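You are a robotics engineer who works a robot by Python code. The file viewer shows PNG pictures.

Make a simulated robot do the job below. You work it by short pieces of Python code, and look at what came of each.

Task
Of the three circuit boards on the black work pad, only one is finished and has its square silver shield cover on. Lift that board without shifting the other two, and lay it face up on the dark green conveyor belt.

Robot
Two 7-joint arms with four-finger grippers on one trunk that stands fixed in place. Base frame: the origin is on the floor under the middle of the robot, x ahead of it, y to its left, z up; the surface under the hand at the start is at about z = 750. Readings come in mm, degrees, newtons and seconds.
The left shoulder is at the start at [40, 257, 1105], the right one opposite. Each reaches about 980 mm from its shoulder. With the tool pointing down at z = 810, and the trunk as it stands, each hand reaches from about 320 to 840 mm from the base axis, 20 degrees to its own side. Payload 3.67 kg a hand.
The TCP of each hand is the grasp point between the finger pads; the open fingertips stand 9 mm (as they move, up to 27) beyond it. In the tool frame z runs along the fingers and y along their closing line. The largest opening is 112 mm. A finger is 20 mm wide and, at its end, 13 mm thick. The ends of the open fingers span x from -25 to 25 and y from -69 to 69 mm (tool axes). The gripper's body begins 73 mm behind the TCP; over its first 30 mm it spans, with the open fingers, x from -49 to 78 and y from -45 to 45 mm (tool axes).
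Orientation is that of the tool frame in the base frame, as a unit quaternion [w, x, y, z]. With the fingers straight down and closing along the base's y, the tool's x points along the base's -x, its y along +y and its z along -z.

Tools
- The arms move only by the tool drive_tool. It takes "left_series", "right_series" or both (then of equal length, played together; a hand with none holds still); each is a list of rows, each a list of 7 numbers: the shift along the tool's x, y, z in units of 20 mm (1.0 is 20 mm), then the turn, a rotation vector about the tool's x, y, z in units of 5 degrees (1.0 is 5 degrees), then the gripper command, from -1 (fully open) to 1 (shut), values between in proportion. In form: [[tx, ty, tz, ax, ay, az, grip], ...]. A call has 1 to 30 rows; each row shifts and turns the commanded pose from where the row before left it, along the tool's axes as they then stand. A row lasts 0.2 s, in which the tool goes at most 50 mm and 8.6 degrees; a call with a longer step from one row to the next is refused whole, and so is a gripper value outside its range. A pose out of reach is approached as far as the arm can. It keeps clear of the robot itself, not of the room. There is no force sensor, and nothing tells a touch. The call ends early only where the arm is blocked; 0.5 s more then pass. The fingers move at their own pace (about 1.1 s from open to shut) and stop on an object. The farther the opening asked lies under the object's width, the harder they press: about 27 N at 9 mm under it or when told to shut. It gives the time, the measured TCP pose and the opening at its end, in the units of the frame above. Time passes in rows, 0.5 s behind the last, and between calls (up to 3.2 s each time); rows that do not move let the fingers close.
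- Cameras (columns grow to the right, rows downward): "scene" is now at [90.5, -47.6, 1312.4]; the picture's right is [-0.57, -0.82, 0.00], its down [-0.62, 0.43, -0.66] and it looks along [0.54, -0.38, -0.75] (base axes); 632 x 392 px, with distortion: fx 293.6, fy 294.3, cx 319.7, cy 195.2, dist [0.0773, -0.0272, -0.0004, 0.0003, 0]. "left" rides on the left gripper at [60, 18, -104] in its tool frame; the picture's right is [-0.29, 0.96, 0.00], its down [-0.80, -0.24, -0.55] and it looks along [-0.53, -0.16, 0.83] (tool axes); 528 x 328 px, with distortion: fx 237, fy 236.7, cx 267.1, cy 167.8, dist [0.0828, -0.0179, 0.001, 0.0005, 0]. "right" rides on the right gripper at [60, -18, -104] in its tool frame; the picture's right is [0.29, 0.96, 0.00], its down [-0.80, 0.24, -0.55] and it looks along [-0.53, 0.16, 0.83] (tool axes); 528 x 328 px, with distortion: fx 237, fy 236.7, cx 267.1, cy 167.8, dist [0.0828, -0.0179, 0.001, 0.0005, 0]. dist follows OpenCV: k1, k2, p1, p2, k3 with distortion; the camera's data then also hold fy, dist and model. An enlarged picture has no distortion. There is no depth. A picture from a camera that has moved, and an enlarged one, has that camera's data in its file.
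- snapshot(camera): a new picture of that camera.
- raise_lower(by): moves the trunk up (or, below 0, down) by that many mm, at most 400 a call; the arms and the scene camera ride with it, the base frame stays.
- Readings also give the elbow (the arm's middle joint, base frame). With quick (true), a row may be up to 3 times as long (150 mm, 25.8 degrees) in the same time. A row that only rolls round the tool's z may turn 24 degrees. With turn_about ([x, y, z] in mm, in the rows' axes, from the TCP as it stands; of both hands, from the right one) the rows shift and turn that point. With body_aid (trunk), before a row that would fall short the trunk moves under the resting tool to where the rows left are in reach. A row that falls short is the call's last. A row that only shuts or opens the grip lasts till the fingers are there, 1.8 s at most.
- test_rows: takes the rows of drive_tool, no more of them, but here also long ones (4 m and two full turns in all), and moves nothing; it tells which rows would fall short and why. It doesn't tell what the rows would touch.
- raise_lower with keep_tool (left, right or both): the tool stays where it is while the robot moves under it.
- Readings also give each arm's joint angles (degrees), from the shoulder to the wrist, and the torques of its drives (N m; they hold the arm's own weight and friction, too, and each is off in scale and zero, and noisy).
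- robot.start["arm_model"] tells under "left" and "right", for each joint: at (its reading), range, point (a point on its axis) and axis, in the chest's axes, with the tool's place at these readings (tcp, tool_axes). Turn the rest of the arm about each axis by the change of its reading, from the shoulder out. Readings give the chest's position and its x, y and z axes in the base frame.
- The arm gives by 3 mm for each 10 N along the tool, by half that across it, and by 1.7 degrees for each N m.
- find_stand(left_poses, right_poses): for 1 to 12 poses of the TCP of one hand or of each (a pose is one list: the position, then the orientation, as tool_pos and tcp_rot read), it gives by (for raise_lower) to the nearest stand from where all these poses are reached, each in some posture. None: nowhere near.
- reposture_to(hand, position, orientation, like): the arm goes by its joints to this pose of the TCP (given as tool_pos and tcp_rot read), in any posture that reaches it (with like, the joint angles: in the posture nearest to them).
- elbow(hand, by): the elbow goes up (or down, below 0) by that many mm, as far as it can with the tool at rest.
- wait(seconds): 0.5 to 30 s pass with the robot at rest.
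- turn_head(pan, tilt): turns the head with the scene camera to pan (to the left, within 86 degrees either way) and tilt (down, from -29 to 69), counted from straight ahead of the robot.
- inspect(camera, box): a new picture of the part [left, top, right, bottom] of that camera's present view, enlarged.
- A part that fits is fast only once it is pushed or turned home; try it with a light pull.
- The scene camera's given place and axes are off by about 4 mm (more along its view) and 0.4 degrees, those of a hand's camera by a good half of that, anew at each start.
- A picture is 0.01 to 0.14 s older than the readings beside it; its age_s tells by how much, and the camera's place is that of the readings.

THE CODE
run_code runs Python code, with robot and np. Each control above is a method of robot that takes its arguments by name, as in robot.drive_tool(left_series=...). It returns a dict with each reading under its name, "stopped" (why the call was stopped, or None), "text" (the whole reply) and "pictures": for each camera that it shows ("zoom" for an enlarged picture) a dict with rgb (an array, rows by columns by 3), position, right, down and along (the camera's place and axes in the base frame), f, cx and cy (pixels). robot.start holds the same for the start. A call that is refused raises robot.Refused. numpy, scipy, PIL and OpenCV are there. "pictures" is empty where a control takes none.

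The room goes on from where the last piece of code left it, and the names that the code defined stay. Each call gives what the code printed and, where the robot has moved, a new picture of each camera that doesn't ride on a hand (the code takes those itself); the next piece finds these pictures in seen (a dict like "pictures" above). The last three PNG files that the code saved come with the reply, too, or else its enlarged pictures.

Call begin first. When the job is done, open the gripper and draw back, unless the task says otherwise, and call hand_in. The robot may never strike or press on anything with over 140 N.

Request:
begin()

```text
The code runs in /workdir/runs/start0.
clock: 0.0
left_tool_pos: [507.2, -20.3, 1001.0]
left_tcp_rot: [0.001, -0.001, 1.0, 0.002]
left_grip_width: 112.1
left_joint angles: [96.2, 21.4, -80.8, 96.2, -83.1, 100.7, -104.0]
left_joint torques: [26.5, -0.53, 13.82, -0.85, -0.11, 0.1, -0.03]
left_elbow: [374.0, 355.0, 1148.1]
right_tool_pos: [469.2, -493.0, 1026.5]
right_tcp_rot: [0.0, 0.0, 1.0, 0.0]
right_grip_width: 111.9
right_joint angles: [-4.4, 106.0, 14.6, 105.5, 108.0, -94.9, 19.0]
right_joint torques: [14.04, 17.0, 12.58, -2.15, -0.1, 0.13, -0.23]
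right_elbow: [80.6, -590.6, 1204.8]
trunk travel left (down, up): [-225.0, 289.0]
chest position: [3.8, -3.1, 1104.2]
chest axes: [[1.0, 0.0002, -0.0042], [-0.0002, 1.0, 0.002], [0.0042, -0.002, 1.0]]
head pan, tilt: [-34.8, 48.6]
at 0 s; pictures: scene
```

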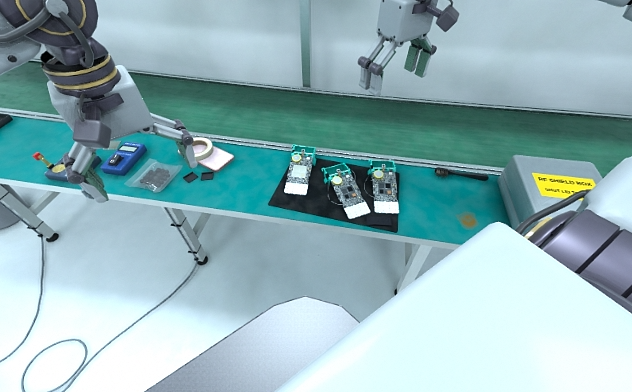

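```python
from PIL import Image
import os, json
print(robot.start.keys())
print(robot.start['arm_model'])
r=robot.inspect(camera='scene', box=[260,130,420,240])
z=r['pictures']['zoom']
print({k:v for k,v in z.items() if k!='rgb'}, z['rgb'].shape)
Image.fromarray(z['rgb']).save('z0.png')
z0=z
r=robot.snapshot(camera='right')
p=r['pictures']['right']
print({k:v for k,v in p.items() if k!='rgb'})
Image.fromarray(p['rgb']).save('r0.png')
r=robot.snapshot(camera='left')
p=r['pictures']['left']
print({k:v for k,v in p.items() if k!='rgb'})
Image.fromarray(p['rgb']).save('l0.png')
```

```text
dict_keys(['stopped', 'text', 'clock', 'left_tool_pos', 'left_tcp_rot', 'left_grip_width', 'left_joint angles', 'left_joint torques', 'left_elbow', 'right_tool_pos', 'right_tcp_rot', 'right_grip_width', 'right_joint angles', 'right_joint torques', 'right_elbow', 'trunk travel left (down, up)', 'chest position', 'chest axes', 'head pan, tilt', 'pictures', 'arm_model'])
{'left': {'at': [96.21, 21.42, -80.76, 96.23, -83.07, 100.66, -104.01], 'range': [[-66.0, 170.0], [-23.0, 147.0], [-147.0, 147.0], [2.0, 144.0], [-164.0, 164.0], [-115.0, 115.0], [-172.0, 172.0]], 'point': [[35.4, 183.2, 0.7], [35.4, 258.7, 0.6], [132.9, 297.2, 11.5], [371.5, 357.4, 43.6], [432.9, 244.2, 71.8], [497.5, -14.7, 123.3], [497.9, -14.8, 68.3]], 'axis': [[0.0, -1.0, 0.002], [-0.1122, 0.0019, 0.9937], [-0.9251, -0.3654, -0.1038], [0.1691, -0.1515, -0.9739], [-0.2377, 0.9527, -0.1894], [0.9699, 0.2434, 0.0066], [-0.0075, 0.0028, 1.0]], 'slides': [False, False, False, False, False, False, False], 'tcp': [499.1, -15.3, -98.2], 'tool_axes': [[-1.0, -0.0014, -0.0075], [-0.0014, 1.0, -0.0028], [0.0075, -0.0028, -1.0]]}, 'right': {'at': [-4.37, 106.03, 14.57, 105.5, 107.99, -94.86, 18.97], 'range': [[-66.0, 170.0], [-23.0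, 147.0], [-147.0, 147.0], [2.0, 144.0], [-164.0, 164.0], [-115.0, 115.0], [-172.0, 172.0]], 'point': [[35.4, -178.9, 1.4], [35.4, -254.4, 1.6], [37.5, -355.7, 30.8], [74.2, -589.7, 104.6], [203.7, -577.6, 126.3], [459.5, -489.6, 151.0], [460.0, -489.8, 96.0]], 'axis': [[0.0, -1.0, 0.002], [-0.9974, 0.0001, 0.0721], [0.0199, -0.9606, 0.2773], [-0.1838, 0.2691, 0.9454], [0.9417, 0.324, 0.0909], [0.3248, -0.9458, 0.0057], [0.0077, -0.0033, -1.0]], 'slides': [False, False, False, False, False, False, False], 'tcp': [461.2, -490.4, -70.5], 'tool_axes': [[-1.0, 0.0002, -0.0077], [0.0002, 1.0, -0.0033], [0.0077, -0.0033, -1.0]]}}
{'position': array([  90.5,  -47.6, 1312.4]), 'right': array([-5.699e-01, -8.217e-01,  8.000e-04]), 'down': array([-0.6188,  0.4286, -0.6584]), 'along': array([ 0.5406, -0.3757, -0.7527]), 'f': 1045.4, 'cx': 244.9, 'cy': 230.4, 'age_s': 0.023} (389, 632, 3)
{'position': array([ 408.4, -511.9, 1131.1]), 'right': array([-0.2874,  0.9578,  0.001 ]), 'down': array([0.7977, 0.2387, 0.5538]), 'along': array([ 0.5302,  0.16  , -0.8327]), 'f': 237.0, 'cx': 267.1, 'cy': 167.8, 'fy': 236.7, 'dist': array([ 0.0828, -0.0179,  0.001 ,  0.0005,  0.    ]), 'model': 'radial', 'age_s': 0.026}
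{'position': array([ 447.7,   -2.2, 1103.5]), 'right': array([2.873e-01, 9.579e-01, 4.000e-04]), 'down': array([ 0.798 , -0.2395,  0.553 ]), 'along': array([ 0.5298, -0.1586, -0.8332]), 'f': 237.0, 'cx': 267.1, 'cy': 167.8, 'fy': 236.7, 'dist': array([ 0.0828, -0.0179,  0.001 ,  0.0005,  0.    ]), 'model': 'radial', 'age_s': 0.043}
at 0 s; pictures: z0.png, r0.png, l0.png
```

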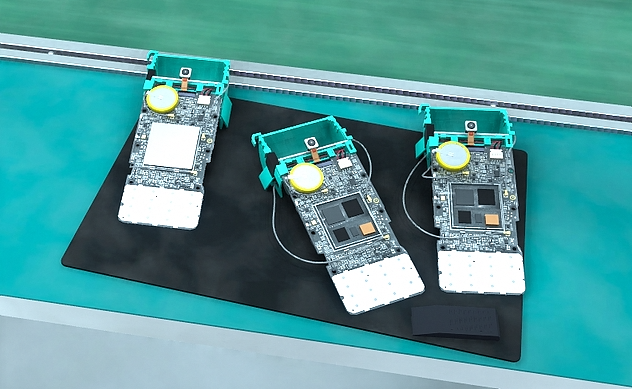

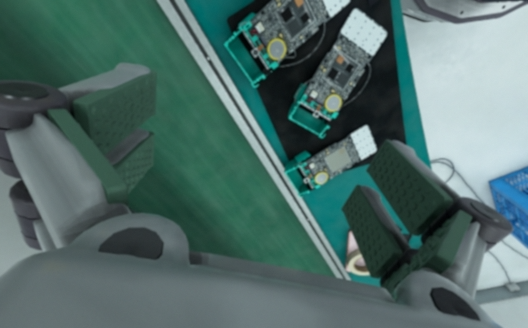

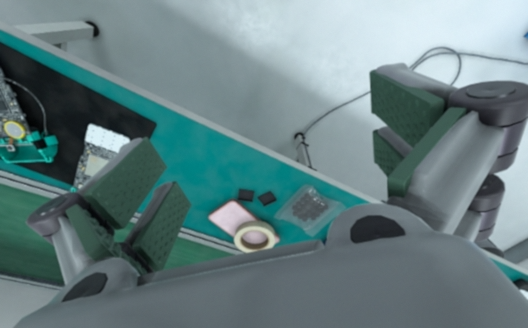

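```python
import cv2
from scipy.spatial.transform import Rotation as Rot
def ray(p,u,v):
    if 'dist' in p and p.get('dist') is not None:
        K=np.array([[p['f'],0,p['cx']],[0,p.get('fy',p['f']),p['cy']],[0,0,1.]])
        n=cv2.undistortPoints(np.array([[[u,v]]],float),K,np.array(p['dist'],float))[0,0]
    else:
        n=[(u-p['cx'])/p['f'],(v-p['cy'])/p.get('fy',p['f'])]
    d=np.array(p['along'])+n[0]*np.array(p['right'])+n[1]*np.array(p['down'])
    return np.array(p['position'],float),d/np.linalg.norm(d)
def onz(p,u,v,z):
    o,d=ray(p,u,v); return o+d*(z-o[2])/d[2]
def proj(p,X):
    X=np.atleast_2d(np.array(X,float))-p['position']
    c=np.stack([X@p['right'],X@p['down'],X@p['along']],1)
    K=np.array([[p['f'],0,p['cx']],[0,p.get('fy',p['f']),p['cy']],[0,0,1.]])
    d=np.array(p['dist'],float) if 'dist' in p else np.zeros(5)
    return cv2.projectPoints(c,np.zeros(3),np.zeros(3),K,d)[0][:,0]
def tri(obs):
    A=np.zeros((3,3));b=np.zeros(3);L=[]
    for p,u,v in obs:
        o,d=ray(p,u,v);M=np.eye(3)-np.outer(d,d);A+=M;b+=M@o;L.append((M,o))
    X=np.linalg.solve(A,b)
    return X,[round(float(np.linalg.norm(M@(X-o))),1) for M,o in L]
def save(p,name,s=1):
    im=Image.fromarray(p['rgb'])
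    if s!=1: im=im.resize((int(im.width*s),int(im.height*s)),Image.BICUBIC)
    im.save(name)
np.set_printoptions(precision=1,suppress=True)
for n,(u,v) in dict(padFL=(62,262),padFR=(520,361),padBR=(527,152),b1_fl=(118,219),b1_fr=(196,229),shield=(172,146),b1top=(189,57),b2=(383,300),b3=(481,292)).items():
    print(n,onz(z0,u,v,752))
r=robot.inspect(camera='scene', box=[270,138,330,202])
z1=r['pictures']['zoom'];save(z1,'z1.png',2)
r=robot.inspect(camera='right', box=[270,110,390,210])
z2=r['pictures']['zoom'];save(z2,'z2.png',2)
r=robot.snapshot(camera='scene'); s0=r['pictures']['scene'];save(s0,'s0.png',2)
print(z1['rgb'].shape,z2['rgb'].shape)
```

```text
padFL [ 541.3 -206.4  752. ]
padFR [ 300.8 -409.   752. ]
padBR [ 435.8 -549.4  752. ]
b1_fl [ 553.9 -258.5  752. ]
b1_fr [ 513.9 -299.4  752. ]
shield [ 595.4 -330.4  752. ]
b1top [ 677.2 -398.4  752. ]
b2 [ 388.9 -368.3  752. ]
b3 [ 356.4 -427.2  752. ]
(389, 632, 3) (328, 528, 3)
at 0 s; pictures: z1.png, z2.png, s0.png
```

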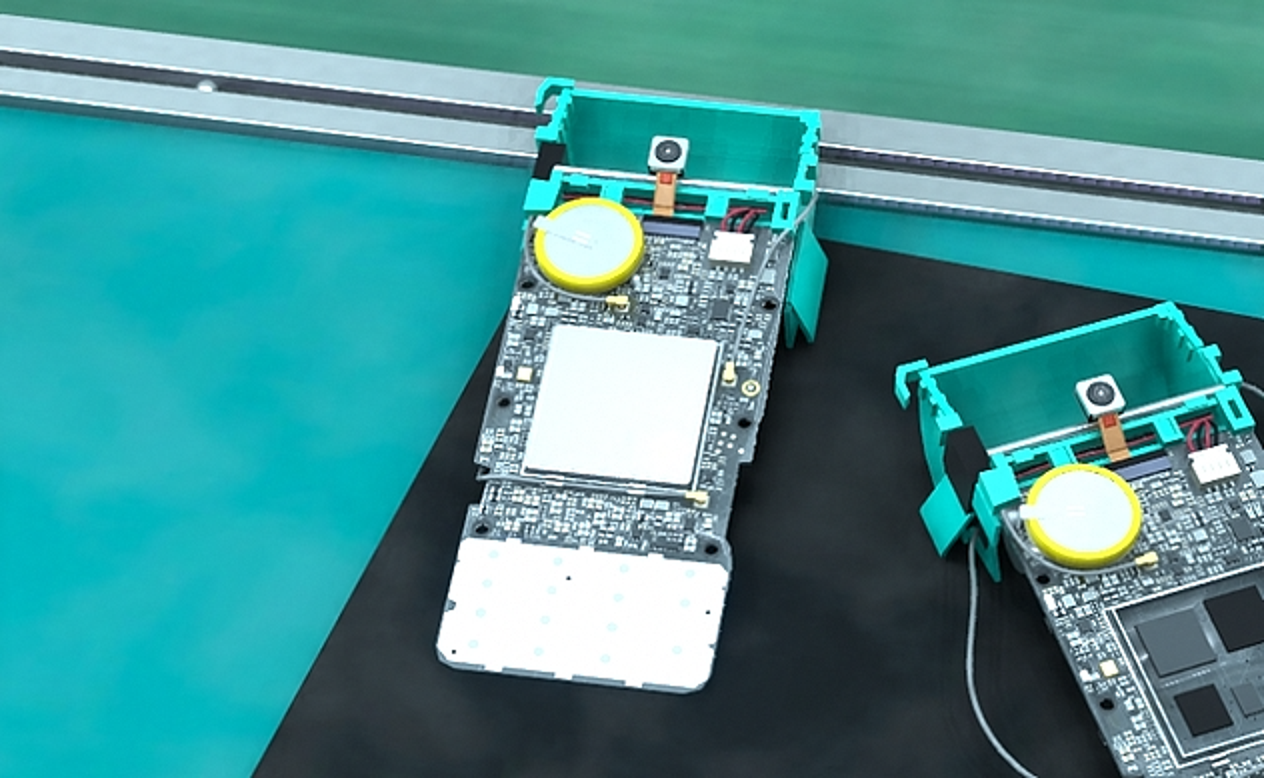

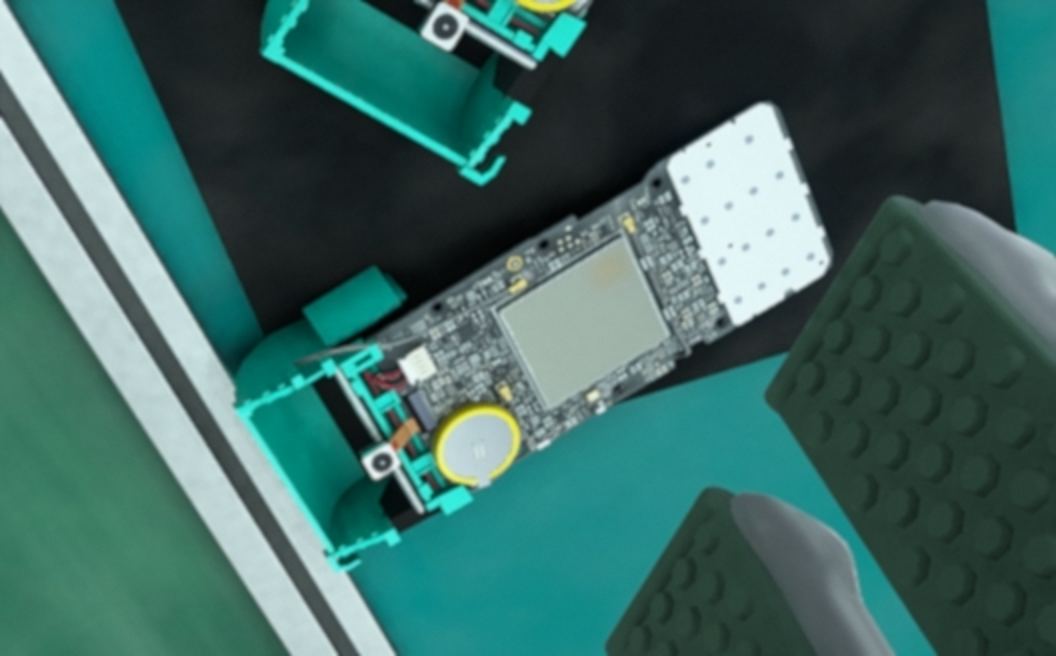

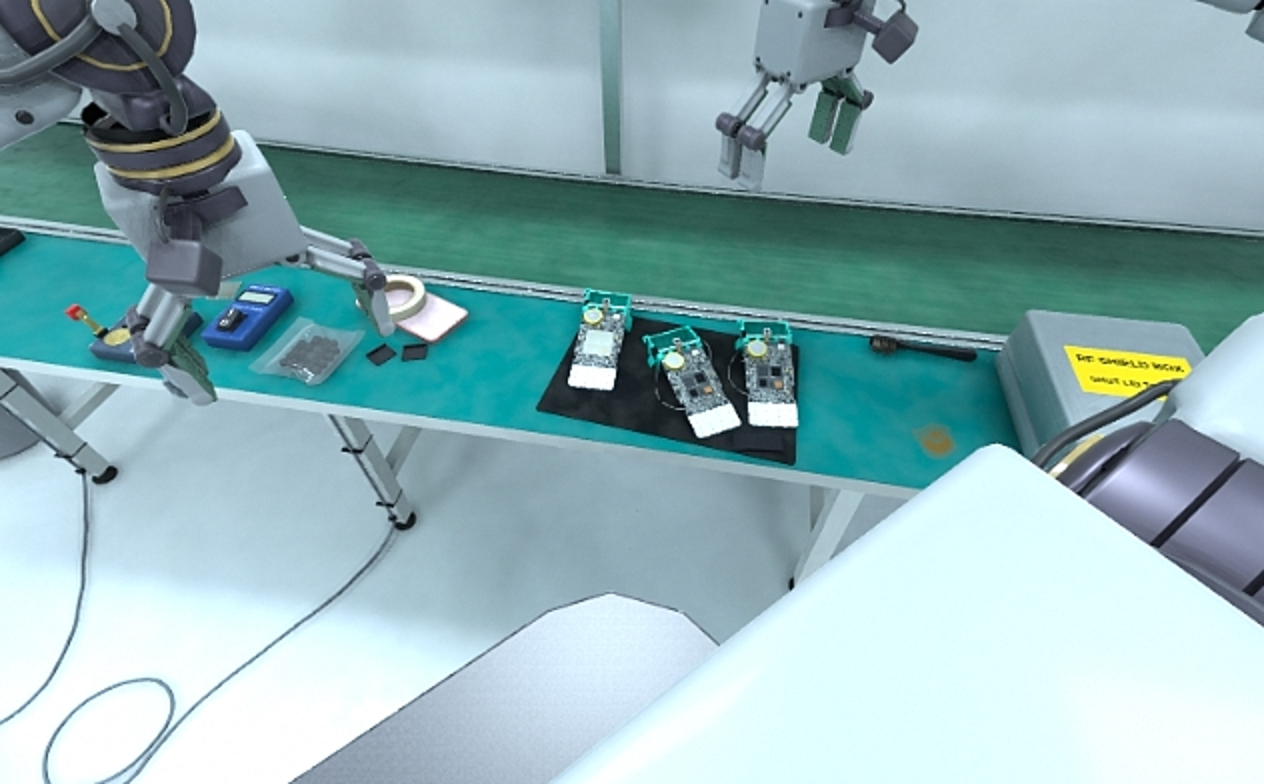

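```python
F=dict(shTL=((554,326),(550,408)),shTR=((720,341),(497,312)),shBR=((695,486),(620,240)),shBL=((524,470),(668,335)),coin=((588,241),(479,446)),cam=((668,152),(380,462)),
 holeBR=((711,549),(657,183)),holeBL=((482,527),(722,323)),holeTR=((769,303),(438,306)),ring=((751,387),(515,264)),kpR=((710,688),(772,103)),kpL=((440,660),(830,267)),tealR=((818,113),(240,410)),tealL=((560,82),(335,562)),conn=((731,247),(416,364)))
P={}
for n,(a,b) in F.items():
    X,e=tri([(z1,a[0]/2,a[1]/2),(z2,b[0]/2,b[1]/2)]);P[n]=X;print(n,X,e)
for n,(u,v) in dict(tableF1=(0,360),tableF2=(900,485),railnear1=(450,285),railnear2=(950,345),beltnear1=(450,270),beltnear2=(950,332),beltfar1=(450,168),beltfar2=(950,215)).items():
    print(n,onz(s0,u/2,v/2,750))
```

```text
shTL [ 613.2 -323.7  767.3] [1.3, 1.3]
shTR [ 588.3 -351.3  767.3] [1.4, 1.4]
shBR [ 561.  -326.   759.8] [2.1, 2.1]
shBL [ 585.6 -298.6  759.3] [1.2, 1.2]
coin [ 626.6 -341.1  774.2] [1.6, 1.6]
cam [ 635.6 -368.4  780.7] [1.7, 1.7]
holeBR [ 545.8 -321.2  754.8] [0.8, 0.8]
holeBL [ 579.3 -283.9  755.7] [1.3, 1.3]
holeTR [ 591.8 -367.1  767.2] [0.8, 0.8]
ring [ 575.3 -351.   763.4] [1.1, 1.1]
kpR [ 517.1 -301.3  750.1] [1.6, 1.6]
kpL [ 557.1 -259.7  748.6] [1.5, 1.5]
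tealR [ 635.2 -409.3  772.9] [1.5, 1.5]
tealL [ 677.6 -364.9  774.7] [1.8, 1.8]
conn [ 608.  -367.6  772. ] [1.0, 1.0]
tableF1 [995.8 307.  750. ]
tableF2 [ 217.6 -485.4  750. ]
railnear1 [ 826.3 -214.8  750. ]
railnear2 [ 324.  -715.5  750. ]
beltnear1 [ 859.9 -229.2  750. ]
beltnear2 [ 339.9 -736.8  750. ]
beltfar1 [1142.8 -351.   750. ]
beltfar2 [ 518.  -974.7  750. ]
at 0 s; pictures: none, as the robot has not moved
```

```python
def q2R(q): return Rot.from_quat([q[1],q[2],q[3],q[0]])
def R2q(R):
    q=R.as_quat(); return [float(q[3]),float(q[0]),float(q[1]),float(q[2])]
state={k:v for k,v in robot.start.items()}
grip={'left':-1.0,'right':-1.0}
def upd(r):
    for k,v in r.items():
        if k not in('pictures','text'): state[k]=v
    return r
def pose(h): return np.array(state[h+'_tool_pos'],float),q2R(state[h+'_tcp_rot'])
def down(yaw,pitch=0):
    # yaw: direction the camera looks toward (-tool x); pitch>0 : fingers lean forward
    R=Rot.from_euler('z',yaw,degrees=True)*Rot.from_matrix([[-1,0,0],[0,1,0],[0,0,-1]])
    return R*Rot.from_euler('y',-pitch,degrees=True)
def rows_to(p0,R0,p1,R1,g,step=25,astep=6):
    rv=(R0.inv()*R1).as_rotvec(); d=np.array(p1,float)-p0
    n=int(max(1,np.ceil(np.linalg.norm(d)/step),np.ceil(np.degrees(np.linalg.norm(rv))/astep)))
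    rows=[]
    for i in range(n):
        Ri=R0*Rot.from_rotvec(rv*i/n)
        rows.append([*map(float,Ri.inv().apply(d/n)/20),*map(float,np.degrees(rv/n)/5),float(g)])
    return rows
def show(h):
    p,R=pose(h);M=R.as_matrix()
    print(h,p,'z',np.round(M[:,2],3).tolist(),'y',np.round(M[:,1],3).tolist(),'w',state[h+'_grip_width'],'t',state['clock'],'stop',state['stopped'])
def move(h,p1,R1=None,g=None,step=25,astep=6,**kw):
    p0,R0=pose(h)
    if R1 is None:R1=R0
    if g is not None: grip[h]=g
    rows=rows_to(p0,R0,p1,R1,grip[h],step,astep)
    for i in range(0,len(rows),30):
        r=upd(robot.drive_tool(**{h+'_series':rows[i:i+30]},**kw))
        if r['stopped']: print(r['text']);break
    show(h);return r
def test(h,p1,R1,**kw):
    p0,R0=pose(h)
    r=robot.test_rows(**{h+'_series':rows_to(p0,R0,p1,R1,grip[h],40,8)});print(r['text'])
def snap(c):
    return robot.snapshot(camera=c)['pictures'][c]
def zoom(c,box):
    return robot.inspect(camera=c,box=box)['pictures']['zoom']
print(down(-42,10).as_matrix().round(2).tolist())
test('right',[590,-325,900],down(-42))
r=move('right',[590,-325,900],down(-42))
print(r['text'])
a1=snap('right');save(a1,'a1.png',2)
```

```text
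[[-0.73, 0.67, 0.13], [0.66, 0.74, -0.12], [-0.17, -0.0, -0.98]]
every row is in reach
right [ 588.5 -324.8  899.3] z [-0.001, -0.004, -1.0] y [0.668, 0.744, -0.004] w 111.9 t 2.5 stop None
clock: 2.5
left_tool_pos: [507.5, -20.2, 1001.1]
left_tcp_rot: [0.0, -0.001, 1.0, 0.002]
left_grip_width: 112.1
left_joint angles: [96.3, 21.3, -80.8, 96.2, -83.0, 100.8, -103.9]
left_joint torques: [26.7, -0.83, 13.44, 0.36, -0.04, 0.15, 0.01]
left_elbow: [377.7, 354.0, 1146.8]
right_tool_pos: [588.5, -324.8, 899.3]
right_tcp_rot: [0.0, 0.358, 0.934, -0.002]
right_grip_width: 111.9
right_joint angles: [-44.8, 136.9, 30.9, 97.0, 120.9, -65.4, 72.2]
right_joint torques: [23.61, 5.77, 10.12, -4.5, -0.17, 0.18, -0.22]
right_elbow: [246.6, -484.2, 1279.0]
right joints allow a turn about the tool's z of: [100.0, -250.0]
trunk travel left (down, up): [-225.0, 289.0]
chest position: [5.8, 0.6, 1106.0]
chest axes: [[1.0, -0.0001, -0.0053], [0.0001, 1.0, 0.001], [0.0053, -0.001, 1.0]]
head pan, tilt: [-34.8, 48.6]
at 2 s; pictures: scene, a1.png
```

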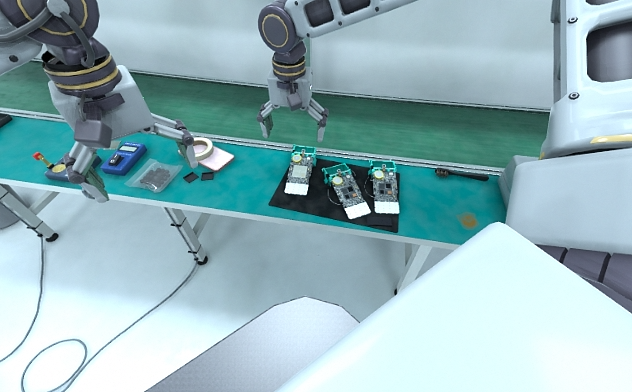

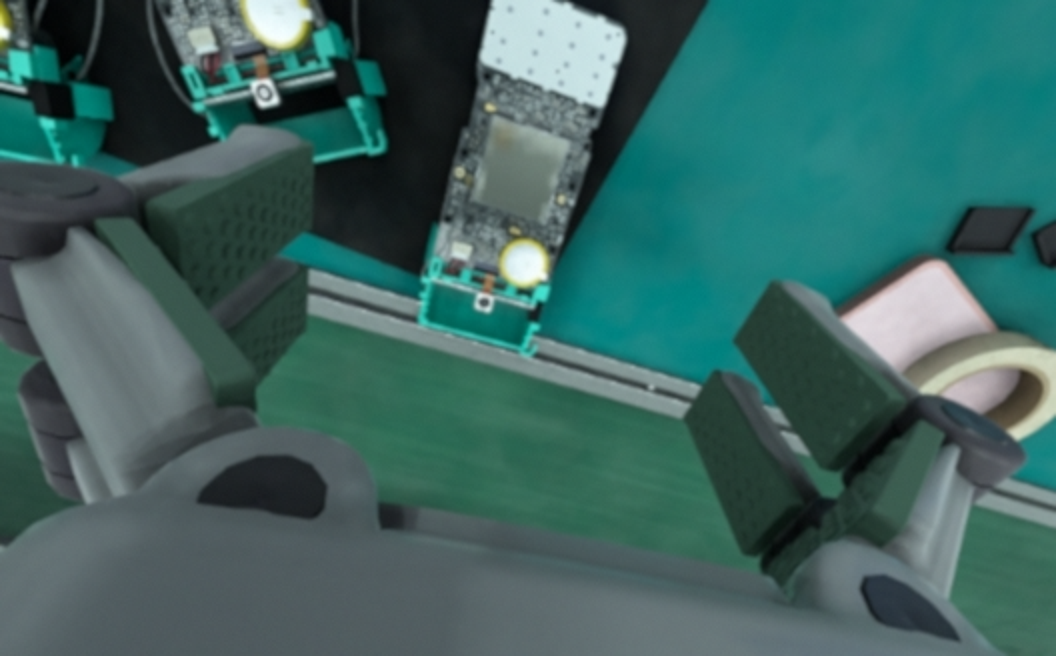

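```python
a1z=zoom('right',[170,0,350,185]);save(a1z,'a1z.png',2)
w=np.array([np.sin(np.radians(42)),np.cos(np.radians(42)),0]);l=np.array([np.cos(np.radians(42)),-np.sin(np.radians(42)),0]);up=np.array([0,0,1.])
C=np.array([590,-325,0.])
move('right',C-70*l+880*up,down(-42))
a2=snap('right');save(a2,'a2.png',2)
uv=proj(a2,[P['kpL'],P['kpR'],P['tealL'],P['tealR']]);print(uv)
def boxof(p,pts,m=15):
    uv=proj(p,pts);H,W=p['rgb'].shape[:2]
    return [int(max(0,uv[:,0].min()-m)),int(max(0,uv[:,1].min()-m)),int(min(W,uv[:,0].max()+m)),int(min(H,uv[:,1].max()+m))]
BP=[P['kpL'],P['kpR'],P['tealL'],P['tealR']]
a2z=zoom('right',boxof(a2,BP));save(a2z,'a2z.png',2)
```

```text
right [ 538.2 -278.6  882.4] z [0.002, -0.001, -1.0] y [0.667, 0.745, 0.001] w 111.9 t 4.3 stop None
[[290.5  95.3]
 [233.6  75.9]
 [250.8 223.1]
 [202.6 211.2]]
at 4 s; pictures: scene, a1z.png, a2.png, a2z.png
```

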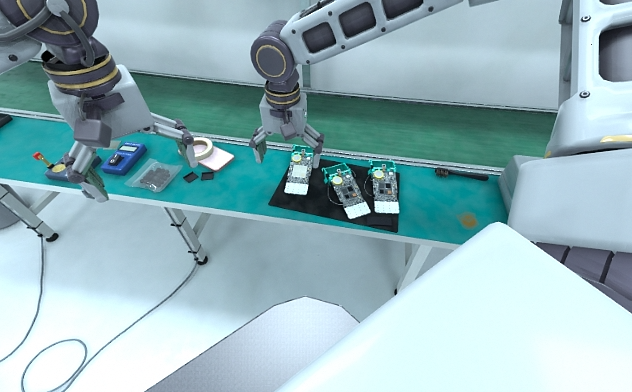

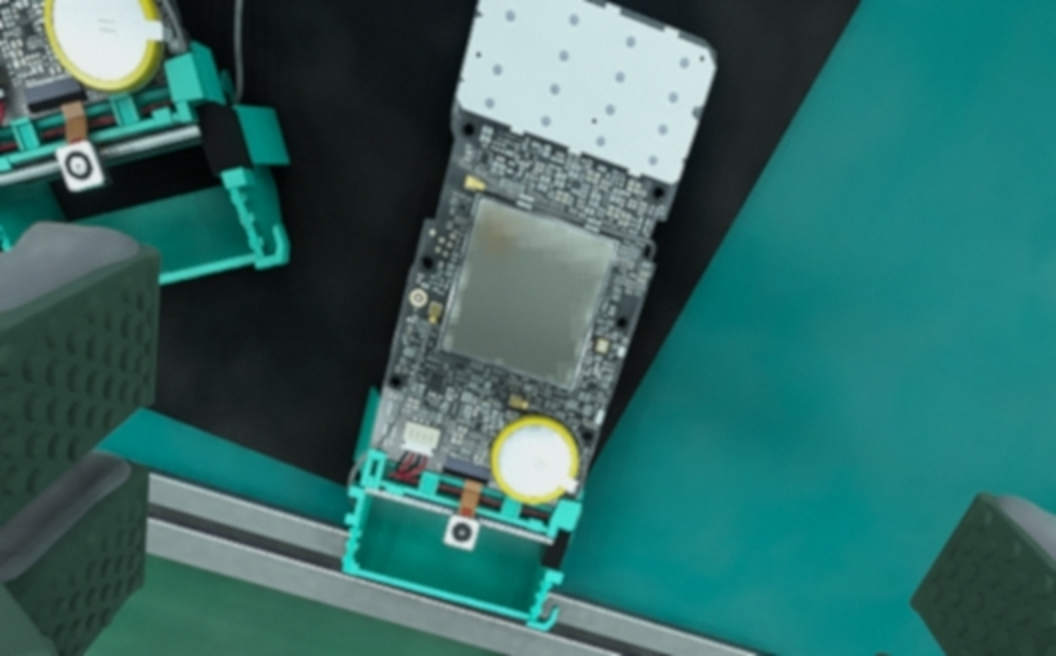

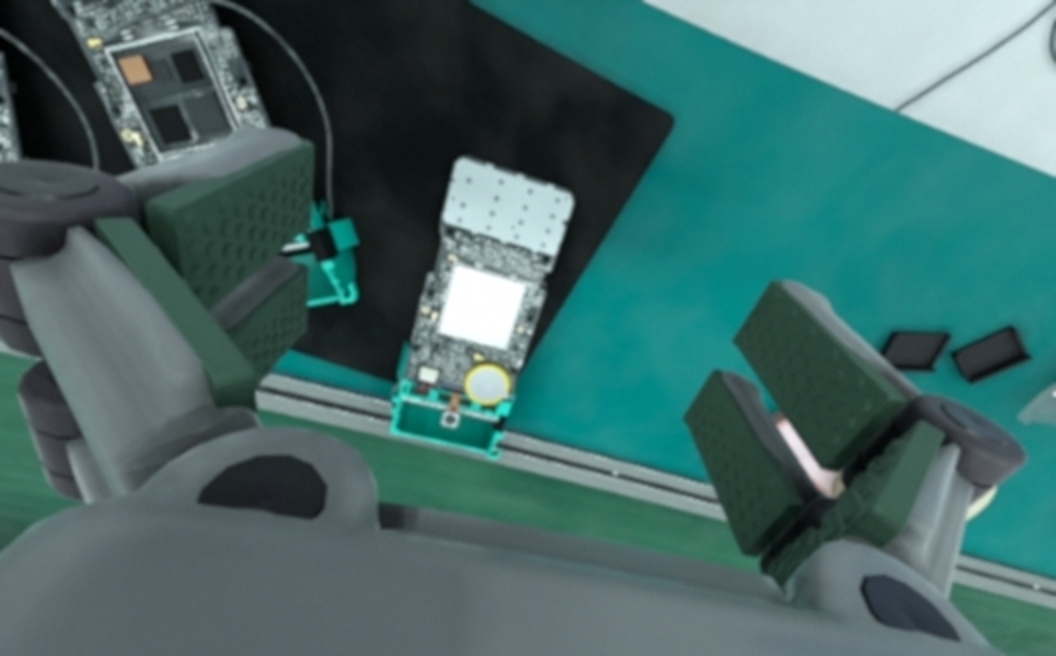

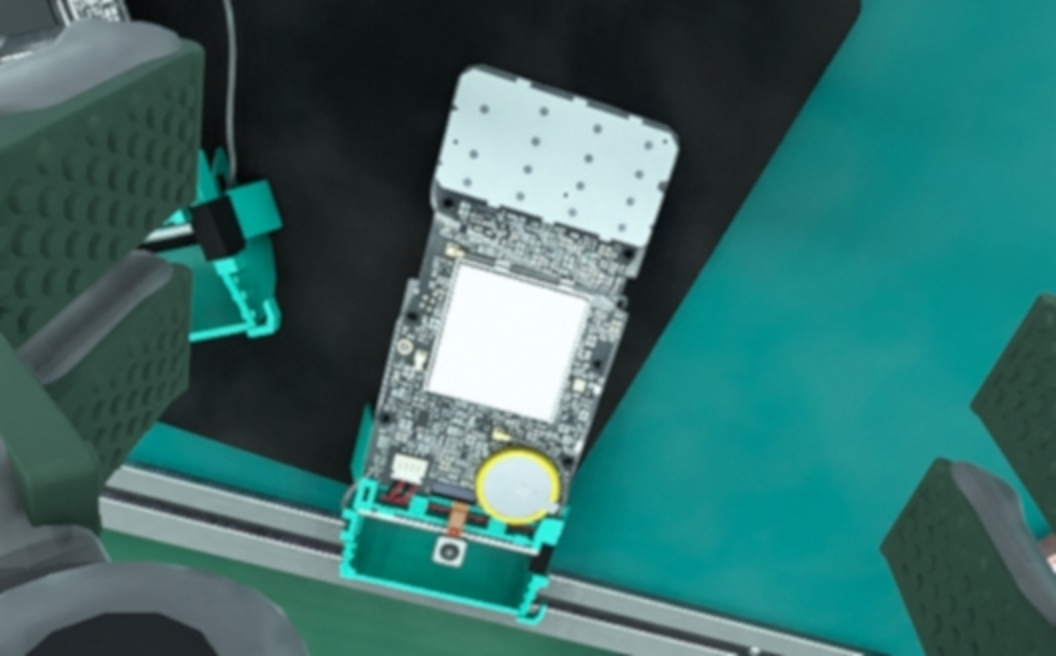

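```python
G=dict(shTL=((572,388),(553,420)),shTR=((441,347),(427,388)),shBR=((480,196),(460,263)),shBL=((619,240),(588,299)),coin=((536,460),(518,486)),cam=((462,531),(450,551)),
 holeBR=((469,129),(448,203)),holeBL=((658,192),(629,254)),holeTR=((395,382),(385,417)),ring=((418,297),(404,346)),tealR=((346,568),(343,574)),conn=((421,436),(409,467)))
def lw(X): 
    X=np.array(X);return np.array([(X-C)@l,(X-C)@w,X[2]])
for n,(a,b) in G.items():
    X,e=tri([(a1z,a[0]/2,a[1]/2),(a2z,b[0]/2,b[1]/2)])
    X3,e3=tri([(a1z,a[0]/2,a[1]/2),(a2z,b[0]/2,b[1]/2),(z2,F[n][1][0]/2,F[n][1][1]/2)])
    print(n,lw(X),e,lw(X3),e3,lw(P[n]))
for n,(a,b) in dict(dot=((594,121),(566,195)),dot2=((702,59),(665,141)),dot3=((478,55),(456,142)),b2corner=((283,262),(275,328))).items():
    X,e=tri([(a1z,a[0]/2,a[1]/2),(a2z,b[0]/2,b[1]/2)]);print(n,lw(X),e)
X,e=tri([(a1,651/2,387/2),(a2,614/2,473/2),(z1,207/2,86/2)]);print('screw',X,lw(X),e)
X,e=tri([(a2,675/2,120/2),(z0,61,264)]);print('padcorner',X,lw(X),e)
b=snap('left');save(b,'b.png',2)
```

```text
shTL [ 17.1  11.8 775.1] [0.2, 0.2] [ 16.6  11.7 775.8] [0.3, 0.2, 0.3] [ 16.4  16.5 767.3]
shTR [ 16.2 -25.2 775.6] [0.0, 0.0] [ 16.1 -25.2 776.1] [0.0, 0.2, 0.2] [ 16.3 -20.7 767.3]
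shBR [-21.7 -24.4 769.6] [0.1, 0.1] [-20.8 -24.2 768.6] [0.7, 0.3, 1.1] [-20.9 -20.2 759.8]
shBL [-22.4  11.5 772. ] [0.3, 0.3] [-20.7  12.  767.7] [0.9, 0.5, 0.5] [-21.   16.7 759.3]
coin [ 36.2   7.  784.8] [0.1, 0.1] [ 37.2   7.2 783.5] [0.3, 0.2, 0.2] [ 37.9  12.6 774.2]
cam [ 59.   -7.5 793.5] [0.0, 0.0] [ 61.3  -7.4 790.7] [0.6, 0.3, 0.3] [ 62.9  -1.8 780.7]
holeBR [-34.5 -31.  762.9] [0.0, 0.0] [-34.5 -31.  763.1] [0.0, 0.0, 0.0] [-35.4 -26.7 754.8]
holeBL [-34.7  18.8 763.9] [0.3, 0.3] [-34.6  18.8 763.7] [0.4, 0.3, 0.1] [-35.5  23.4 755.7]
holeTR [ 28.8 -35.  776.8] [0.0, 0.0] [ 28.9 -35.1 776.6] [0.0, 0.1, 0.1] [ 29.5 -30.1 767.2]
ring [  5.9 -34.  773.1] [0.0, 0.0] [  6.3 -34.  772.7] [0.2, 0.1, 0.2] [  6.5 -29.2 763.4]
tealR [ 85.5 -37.3 786.2] [0.1, 0.1] [ 87.7 -37.6 783.8] [0.4, 0.3, 0.1] [ 90.  -32.4 772.9]
conn [ 38.6 -24.8 784.5] [0.1, 0.1] [ 40.6 -24.9 781.6] [0.6, 0.3, 0.3] [ 41.9 -19.6 772. ]
dot [-44.9  -1.8 761.1] [0.2, 0.2]
dot2 [-64.8  19.5 756.3] [0.2, 0.2]
dot3 [-50.  -32.7 759.7] [0.2, 0.2]
b2corner [  4.7 -66.9 781.8] [0.0, 0.0]
screw [ 768.  -315.7  738.7] [126.  126.  738.7] [1.1, 4.6, 3.8]
padcorner [ 548.4 -208.1  741.4] [-109.2   59.   741.4] [0.2, 0.2]
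at 4 s; pictures: b.png
```

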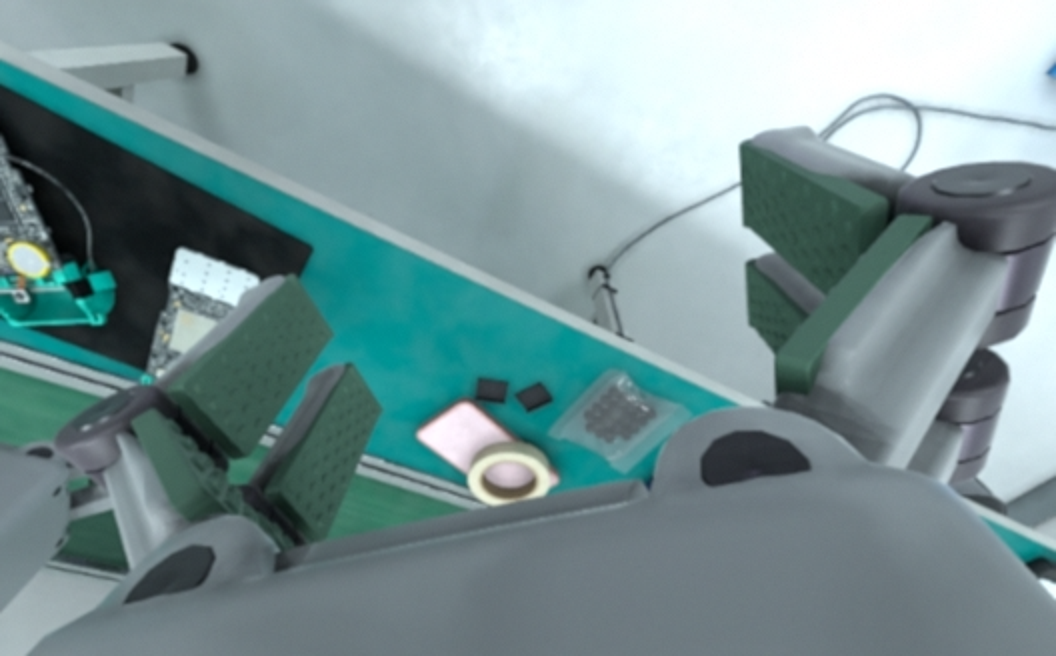

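```python
def XYZ(L,W,Z): return C+L*l+W*w+Z*up
def ortho(p,zf,lr=(-100,120),wr=(-110,60),s=4,name='o.png'):
    Ls=np.arange(lr[1],lr[0],-1/s);Ws=np.arange(wr[1],wr[0],-1/s)
    LL,WW=np.meshgrid(Ls,Ws,indexing='ij')
    X=C+LL[...,None]*l+WW[...,None]*w+zf(LL,WW)[...,None]*up
    uv=proj(p,X.reshape(-1,3)).reshape(*LL.shape,2).astype(np.float32)
    im=cv2.remap(np.ascontiguousarray(p['rgb']),uv[...,0],uv[...,1],cv2.INTER_CUBIC)
    for L in range(int(np.ceil(lr[0]/20)*20),lr[1],20):
        y=int((lr[1]-L)*s);cv2.line(im,(0,y),(im.shape[1],y),(255,80,80),1);cv2.putText(im,str(L),(2,y-2),0,0.45,(255,255,0),1)
    for W in range(int(np.ceil(wr[0]/20)*20),wr[1],20):
        x=int((wr[1]-W)*s);cv2.line(im,(x,0),(x,im.shape[0]),(255,80,80),1);cv2.putText(im,str(W),(x+2,12),0,0.45,(255,255,0),1)
    return im
zb=lambda L,W:770.7+0.21*L
im=np.hstack([ortho(a1z,zb),ortho(a2z,zb)]);Image.fromarray(im).save('o.png')
# the left hand as a side viewer
for pos,yaw,pit in [(XYZ(-40,220,880),-120,35),(XYZ(-80,200,880),-100,35),(XYZ(0,220,860),-132,45)]:
    print(pos);test('left',pos,down(yaw,pit))
```

```text
[ 707.5 -134.7  880. ]
left hand would fall short: row 8, 9, 10, 11, 12, 13, 14, 15, 16 (row 8: joint 7 at its end (1 is at the shoulder); short by 8.0 mm and 4.0 degrees; no clear posture reaches the last pose from here; it does with the tool turned by [10.0, -26.0, 12.0] degrees about the base axes; with body_aid the robot looks for a place from which the rows are in reach)
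[ 664.4 -122.8  880. ]
left hand would fall short: row 9, 10, 11, 12, 13, 14 (row 9: joint 7 at its end (1 is at the shoulder); short by 14.0 mm and 7.0 degrees; another posture of the arm reaches the last pose; with body_aid the robot looks for a place from which the rows are in reach)
[ 737.2 -161.5  860. ]
left hand would fall short: row 8, 9, 10, 11, 12, 13, 14, 15, 16, 17, 18 (row 8: joint 7 at its end (1 is at the shoulder); short by 7.0 mm and 3.0 degrees; no clear posture reaches the last pose from here; with body_aid the robot looks for a place from which the rows are in reach)
at 4 s; pictures: scene, o.png
```

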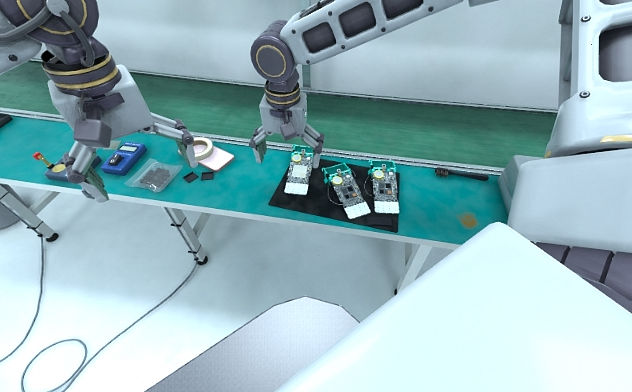

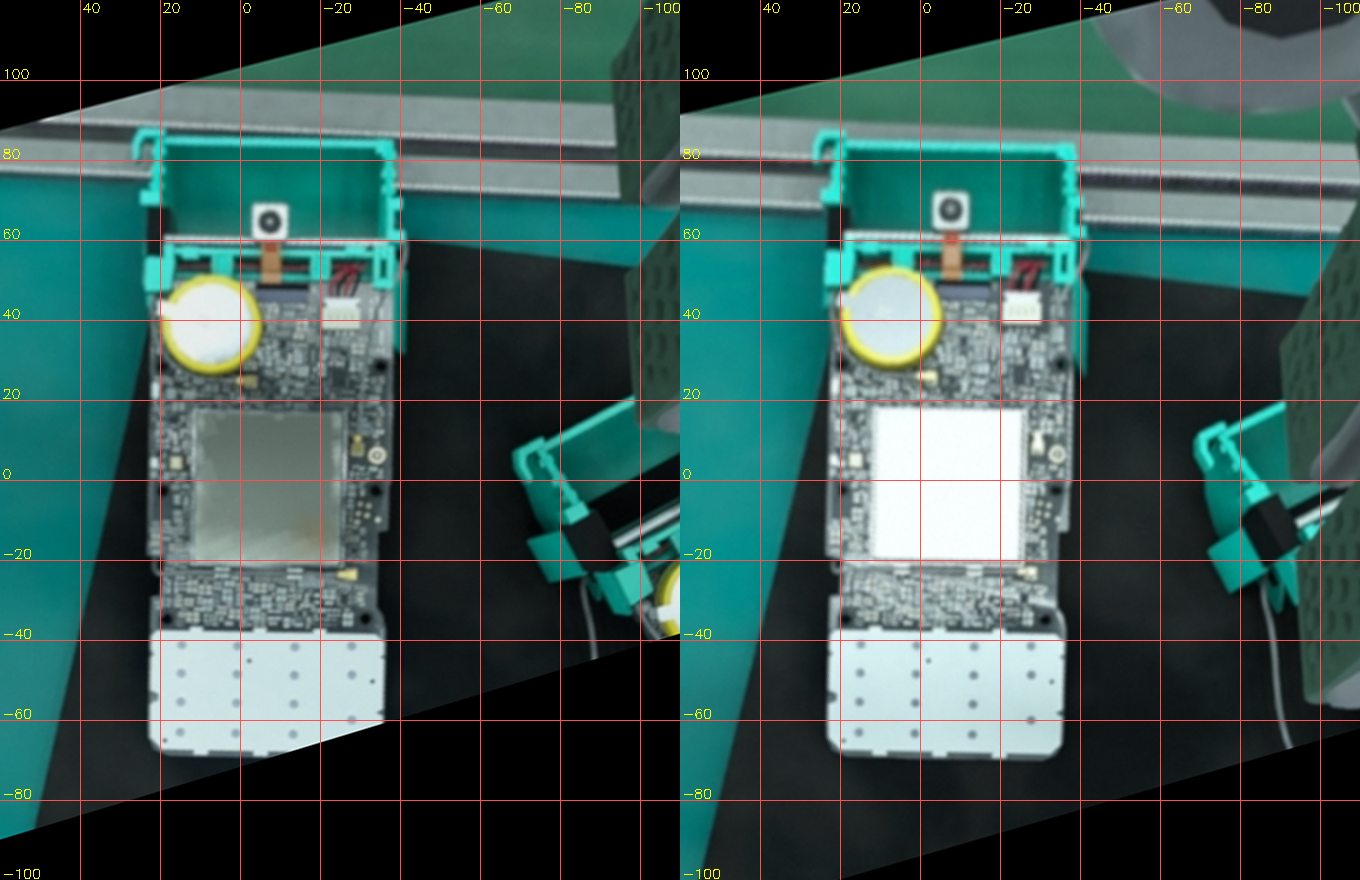

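```python
b1=zoom('scene',[330,90,490,170])
upd(robot.wait(seconds=2))
b2=zoom('scene',[330,90,490,170])
def enh(a):
    a=cv2.GaussianBlur(a[...,1].astype(np.float32),(0,0),1.5);a=a-cv2.GaussianBlur(a,(0,0),25)
    return np.clip(128+a*14,0,255).astype(np.uint8)
Image.fromarray(np.vstack([np.hstack([b1['rgb'],np.dstack([enh(b1['rgb'])]*3)]),np.hstack([b2['rgb'],np.dstack([enh(b2['rgb'])]*3)])])).save('belt.png')
for pos,yaw,pit in [(XYZ(0,-100,880),48,20),(XYZ(0,-100,880),30,20),(XYZ(-20,100,870),-120,15),(XYZ(-20,100,870),-110,0)]:
    print(pos);test('right',pos,down(yaw,pit))
```

```text
[ 523.1 -399.3  880. ]
every row is in reach
[ 523.1 -399.3  880. ]
every row is in reach
[ 642.1 -237.3  870. ]
right hand would fall short: row 9, 10 (row 9: joint 1, 2 at its end (1 is at the shoulder); short by 11.0 mm and 7.0 degrees; another posture of the arm reaches the last pose; with body_aid the robot looks for a place from which the rows are in reach)
[ 642.1 -237.3  870. ]
every row is in reach
at 6 s; pictures: scene, belt.png
```

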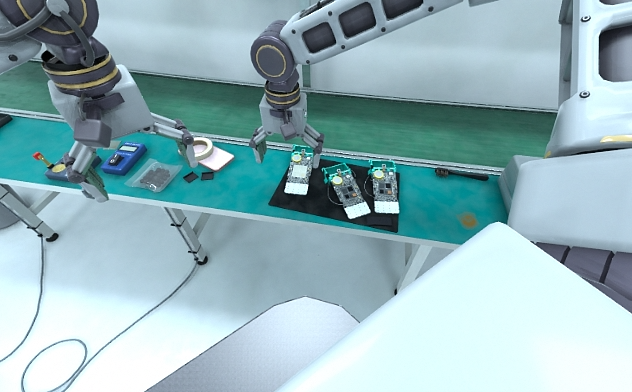

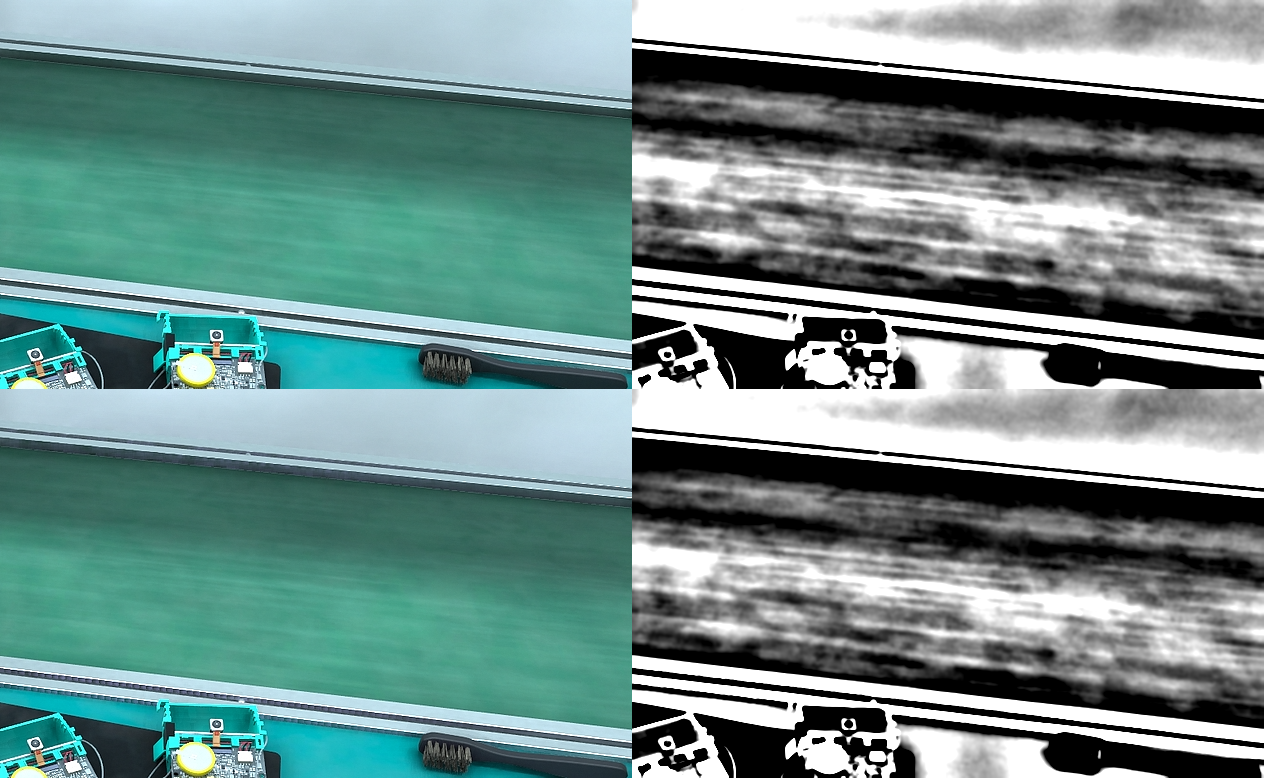

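```python
move('right',XYZ(10,-90,885),down(48,15))
a3=snap('right');save(a3,'a3.png',2)
BP=[XYZ(-70,23,750),XYZ(-70,-38,750),XYZ(87,25,790),XYZ(87,-40,790),XYZ(87,-40,750)]
a3z=zoom('right',boxof(a3,BP,10));save(a3z,'a3z.png',2)
```

```text
right [ 537.  -399.2  885.8] z [0.173, 0.201, -0.964] y [-0.744, 0.668, 0.006] w 111.9 t 9.8 stop None
at 10 s; pictures: scene, a3.png, a3z.png
```

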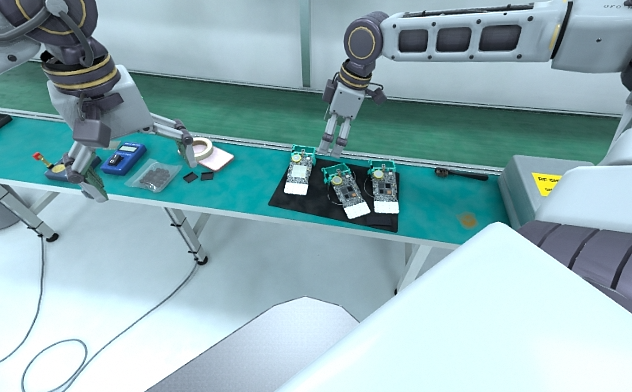

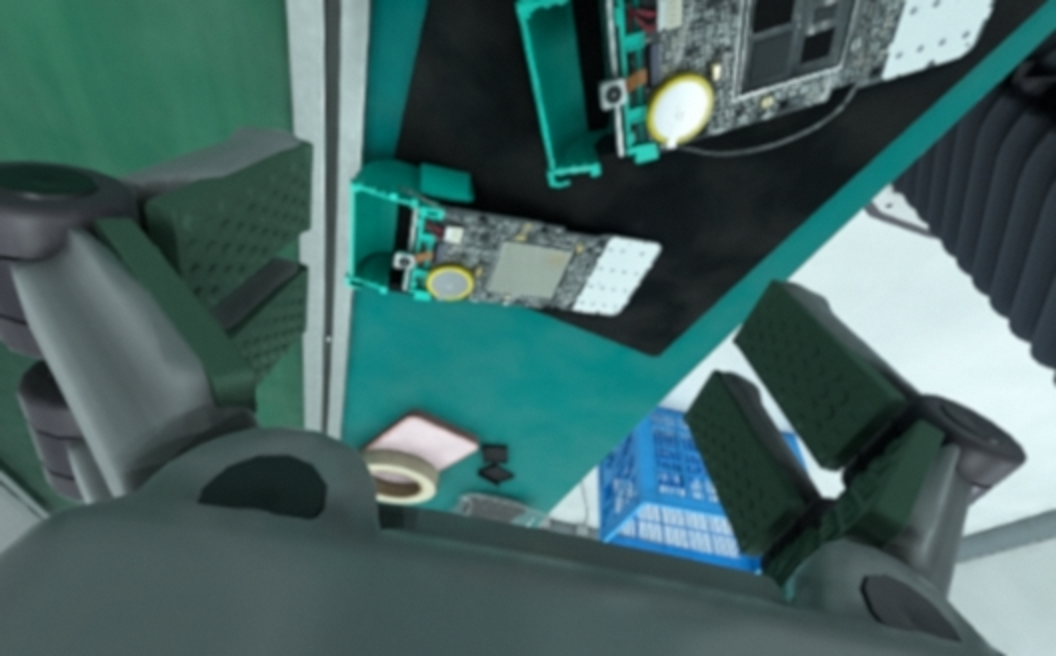

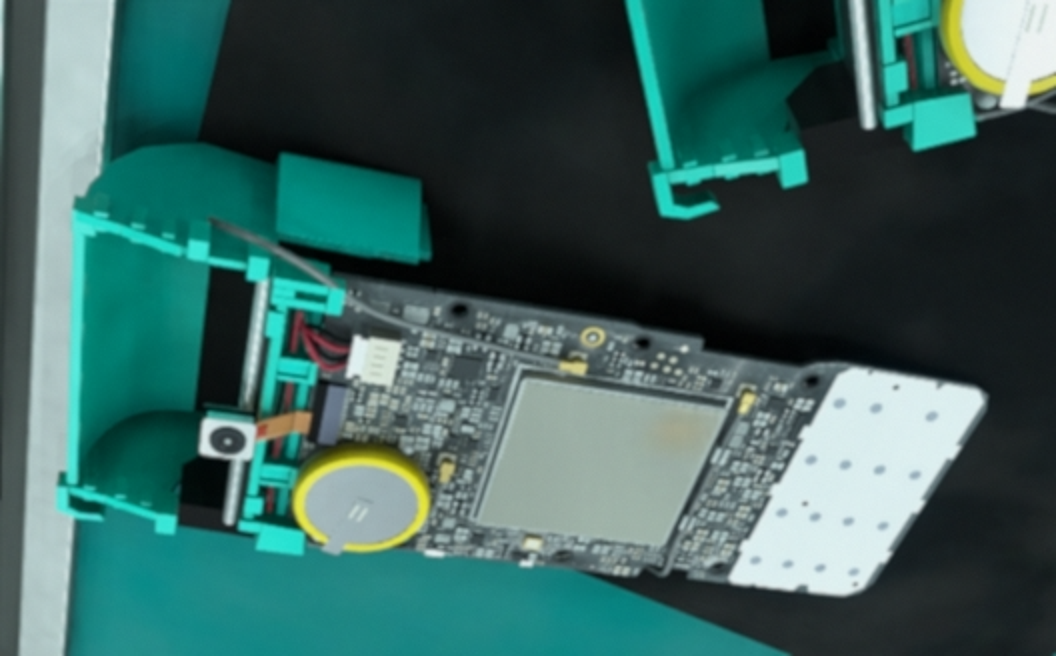

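```python
H=dict(holeBR=(811,381),holeBL=(718,567),holeTR=(459,310),ring=(593,337),cam=(227,439),coin=(361,505),shTR=(524,378),shBR=(726,401),shTL=(479,516),shBL=(662,546))
for n,c in H.items():
    a,b=G[n]
    X3,e3=tri([(a1z,a[0]/2,a[1]/2),(a2z,b[0]/2,b[1]/2),(z2,F[n][1][0]/2,F[n][1][1]/2),(a3z,c[0]/2,c[1]/2)])
    print(n,lw(X3),e3)
for n,(a,b,c) in dict(dot=((594,121),(566,195),(805,504)),dot2=((702,59),(665,141),(856,584)),dot3=((478,55),(456,142),(896,387))).items():
    X,e=tri([(a1z,a[0]/2,a[1]/2),(a2z,b[0]/2,b[1]/2),(a3z,c[0]/2,c[1]/2)]);print(n,lw(X),e)
X,e=tri([(a1,651/2,387/2),(a2,614/2,473/2),(a3,328/2,340/2)]);print('screw',X,lw(X),e)
X,e=tri([(a2,675/2,120/2),(a3,657/2,356/2)]);print('padcorner',X,lw(X),e)
X,e=tri([(a3z,420/2,180/2),(z2,377/2,267/2)]);print('tab',lw(X),e)
X,e=tri([(a3z,281/2,153/2),(z2,303/2,308/2)]);print('tab2',lw(X),e)
X,e=tri([(a3z,430/2,258/2),(z2,406/2,298/2)]);print('tab3',lw(X),e)
ims=[ortho(p,lambda L,W:752+0*L,lr=(-130,180),wr=(-60,90),s=2.8) for p in (a1,a2,a3)]
Image.fromarray(np.hstack(ims)).save('o.png')
```

```text
holeBR [-34.8 -31.  764.1] [0.2, 0.2, 0.6, 0.6]
holeBL [-34.8  18.7 764.3] [0.3, 0.4, 0.4, 0.3]
holeTR [ 28.4 -35.  777.5] [0.1, 0.1, 0.7, 0.7]
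ring [  5.8 -34.  773.5] [0.1, 0.1, 0.7, 0.6]
cam [ 60.6  -7.5 791.7] [0.4, 0.2, 1.0, 0.8]
coin [ 36.8   7.1 784.2] [0.3, 0.1, 0.6, 0.5]
shTR [ 15.4 -25.2 777.4] [0.2, 0.3, 1.0, 0.9]
shBR [-21.  -24.3 768.7] [0.6, 0.2, 1.2, 0.5]
shTL [ 16.1  11.4 776.1] [0.6, 0.5, 0.2, 1.1]
shBL [-21.1  11.8 769. ] [0.8, 0.3, 1.1, 0.8]
dot [-45.5  -1.9 763. ] [0.4, 0.3, 0.2]
dot2 [-65.3  19.  758.7] [0.5, 0.3, 0.3]
dot3 [-50.6 -32.6 761.8] [0.5, 0.3, 0.3]
screw [ 749.8 -313.5  759. ] [111.  115.5 759. ] [0.5, 0.2, 0.5]
padcorner [ 543.6 -210.8  756.1] [-110.8   53.8  756.1] [0.6, 0.6]
tab [ 38.9 -47.5 765.1] [0.0, 0.0]
tab2 [ 56.8 -61.8 791.5] [0.1, 0.1]
tab3 [ 34.2 -45.  781.6] [0.1, 0.1]
at 10 s; pictures: o.png
```

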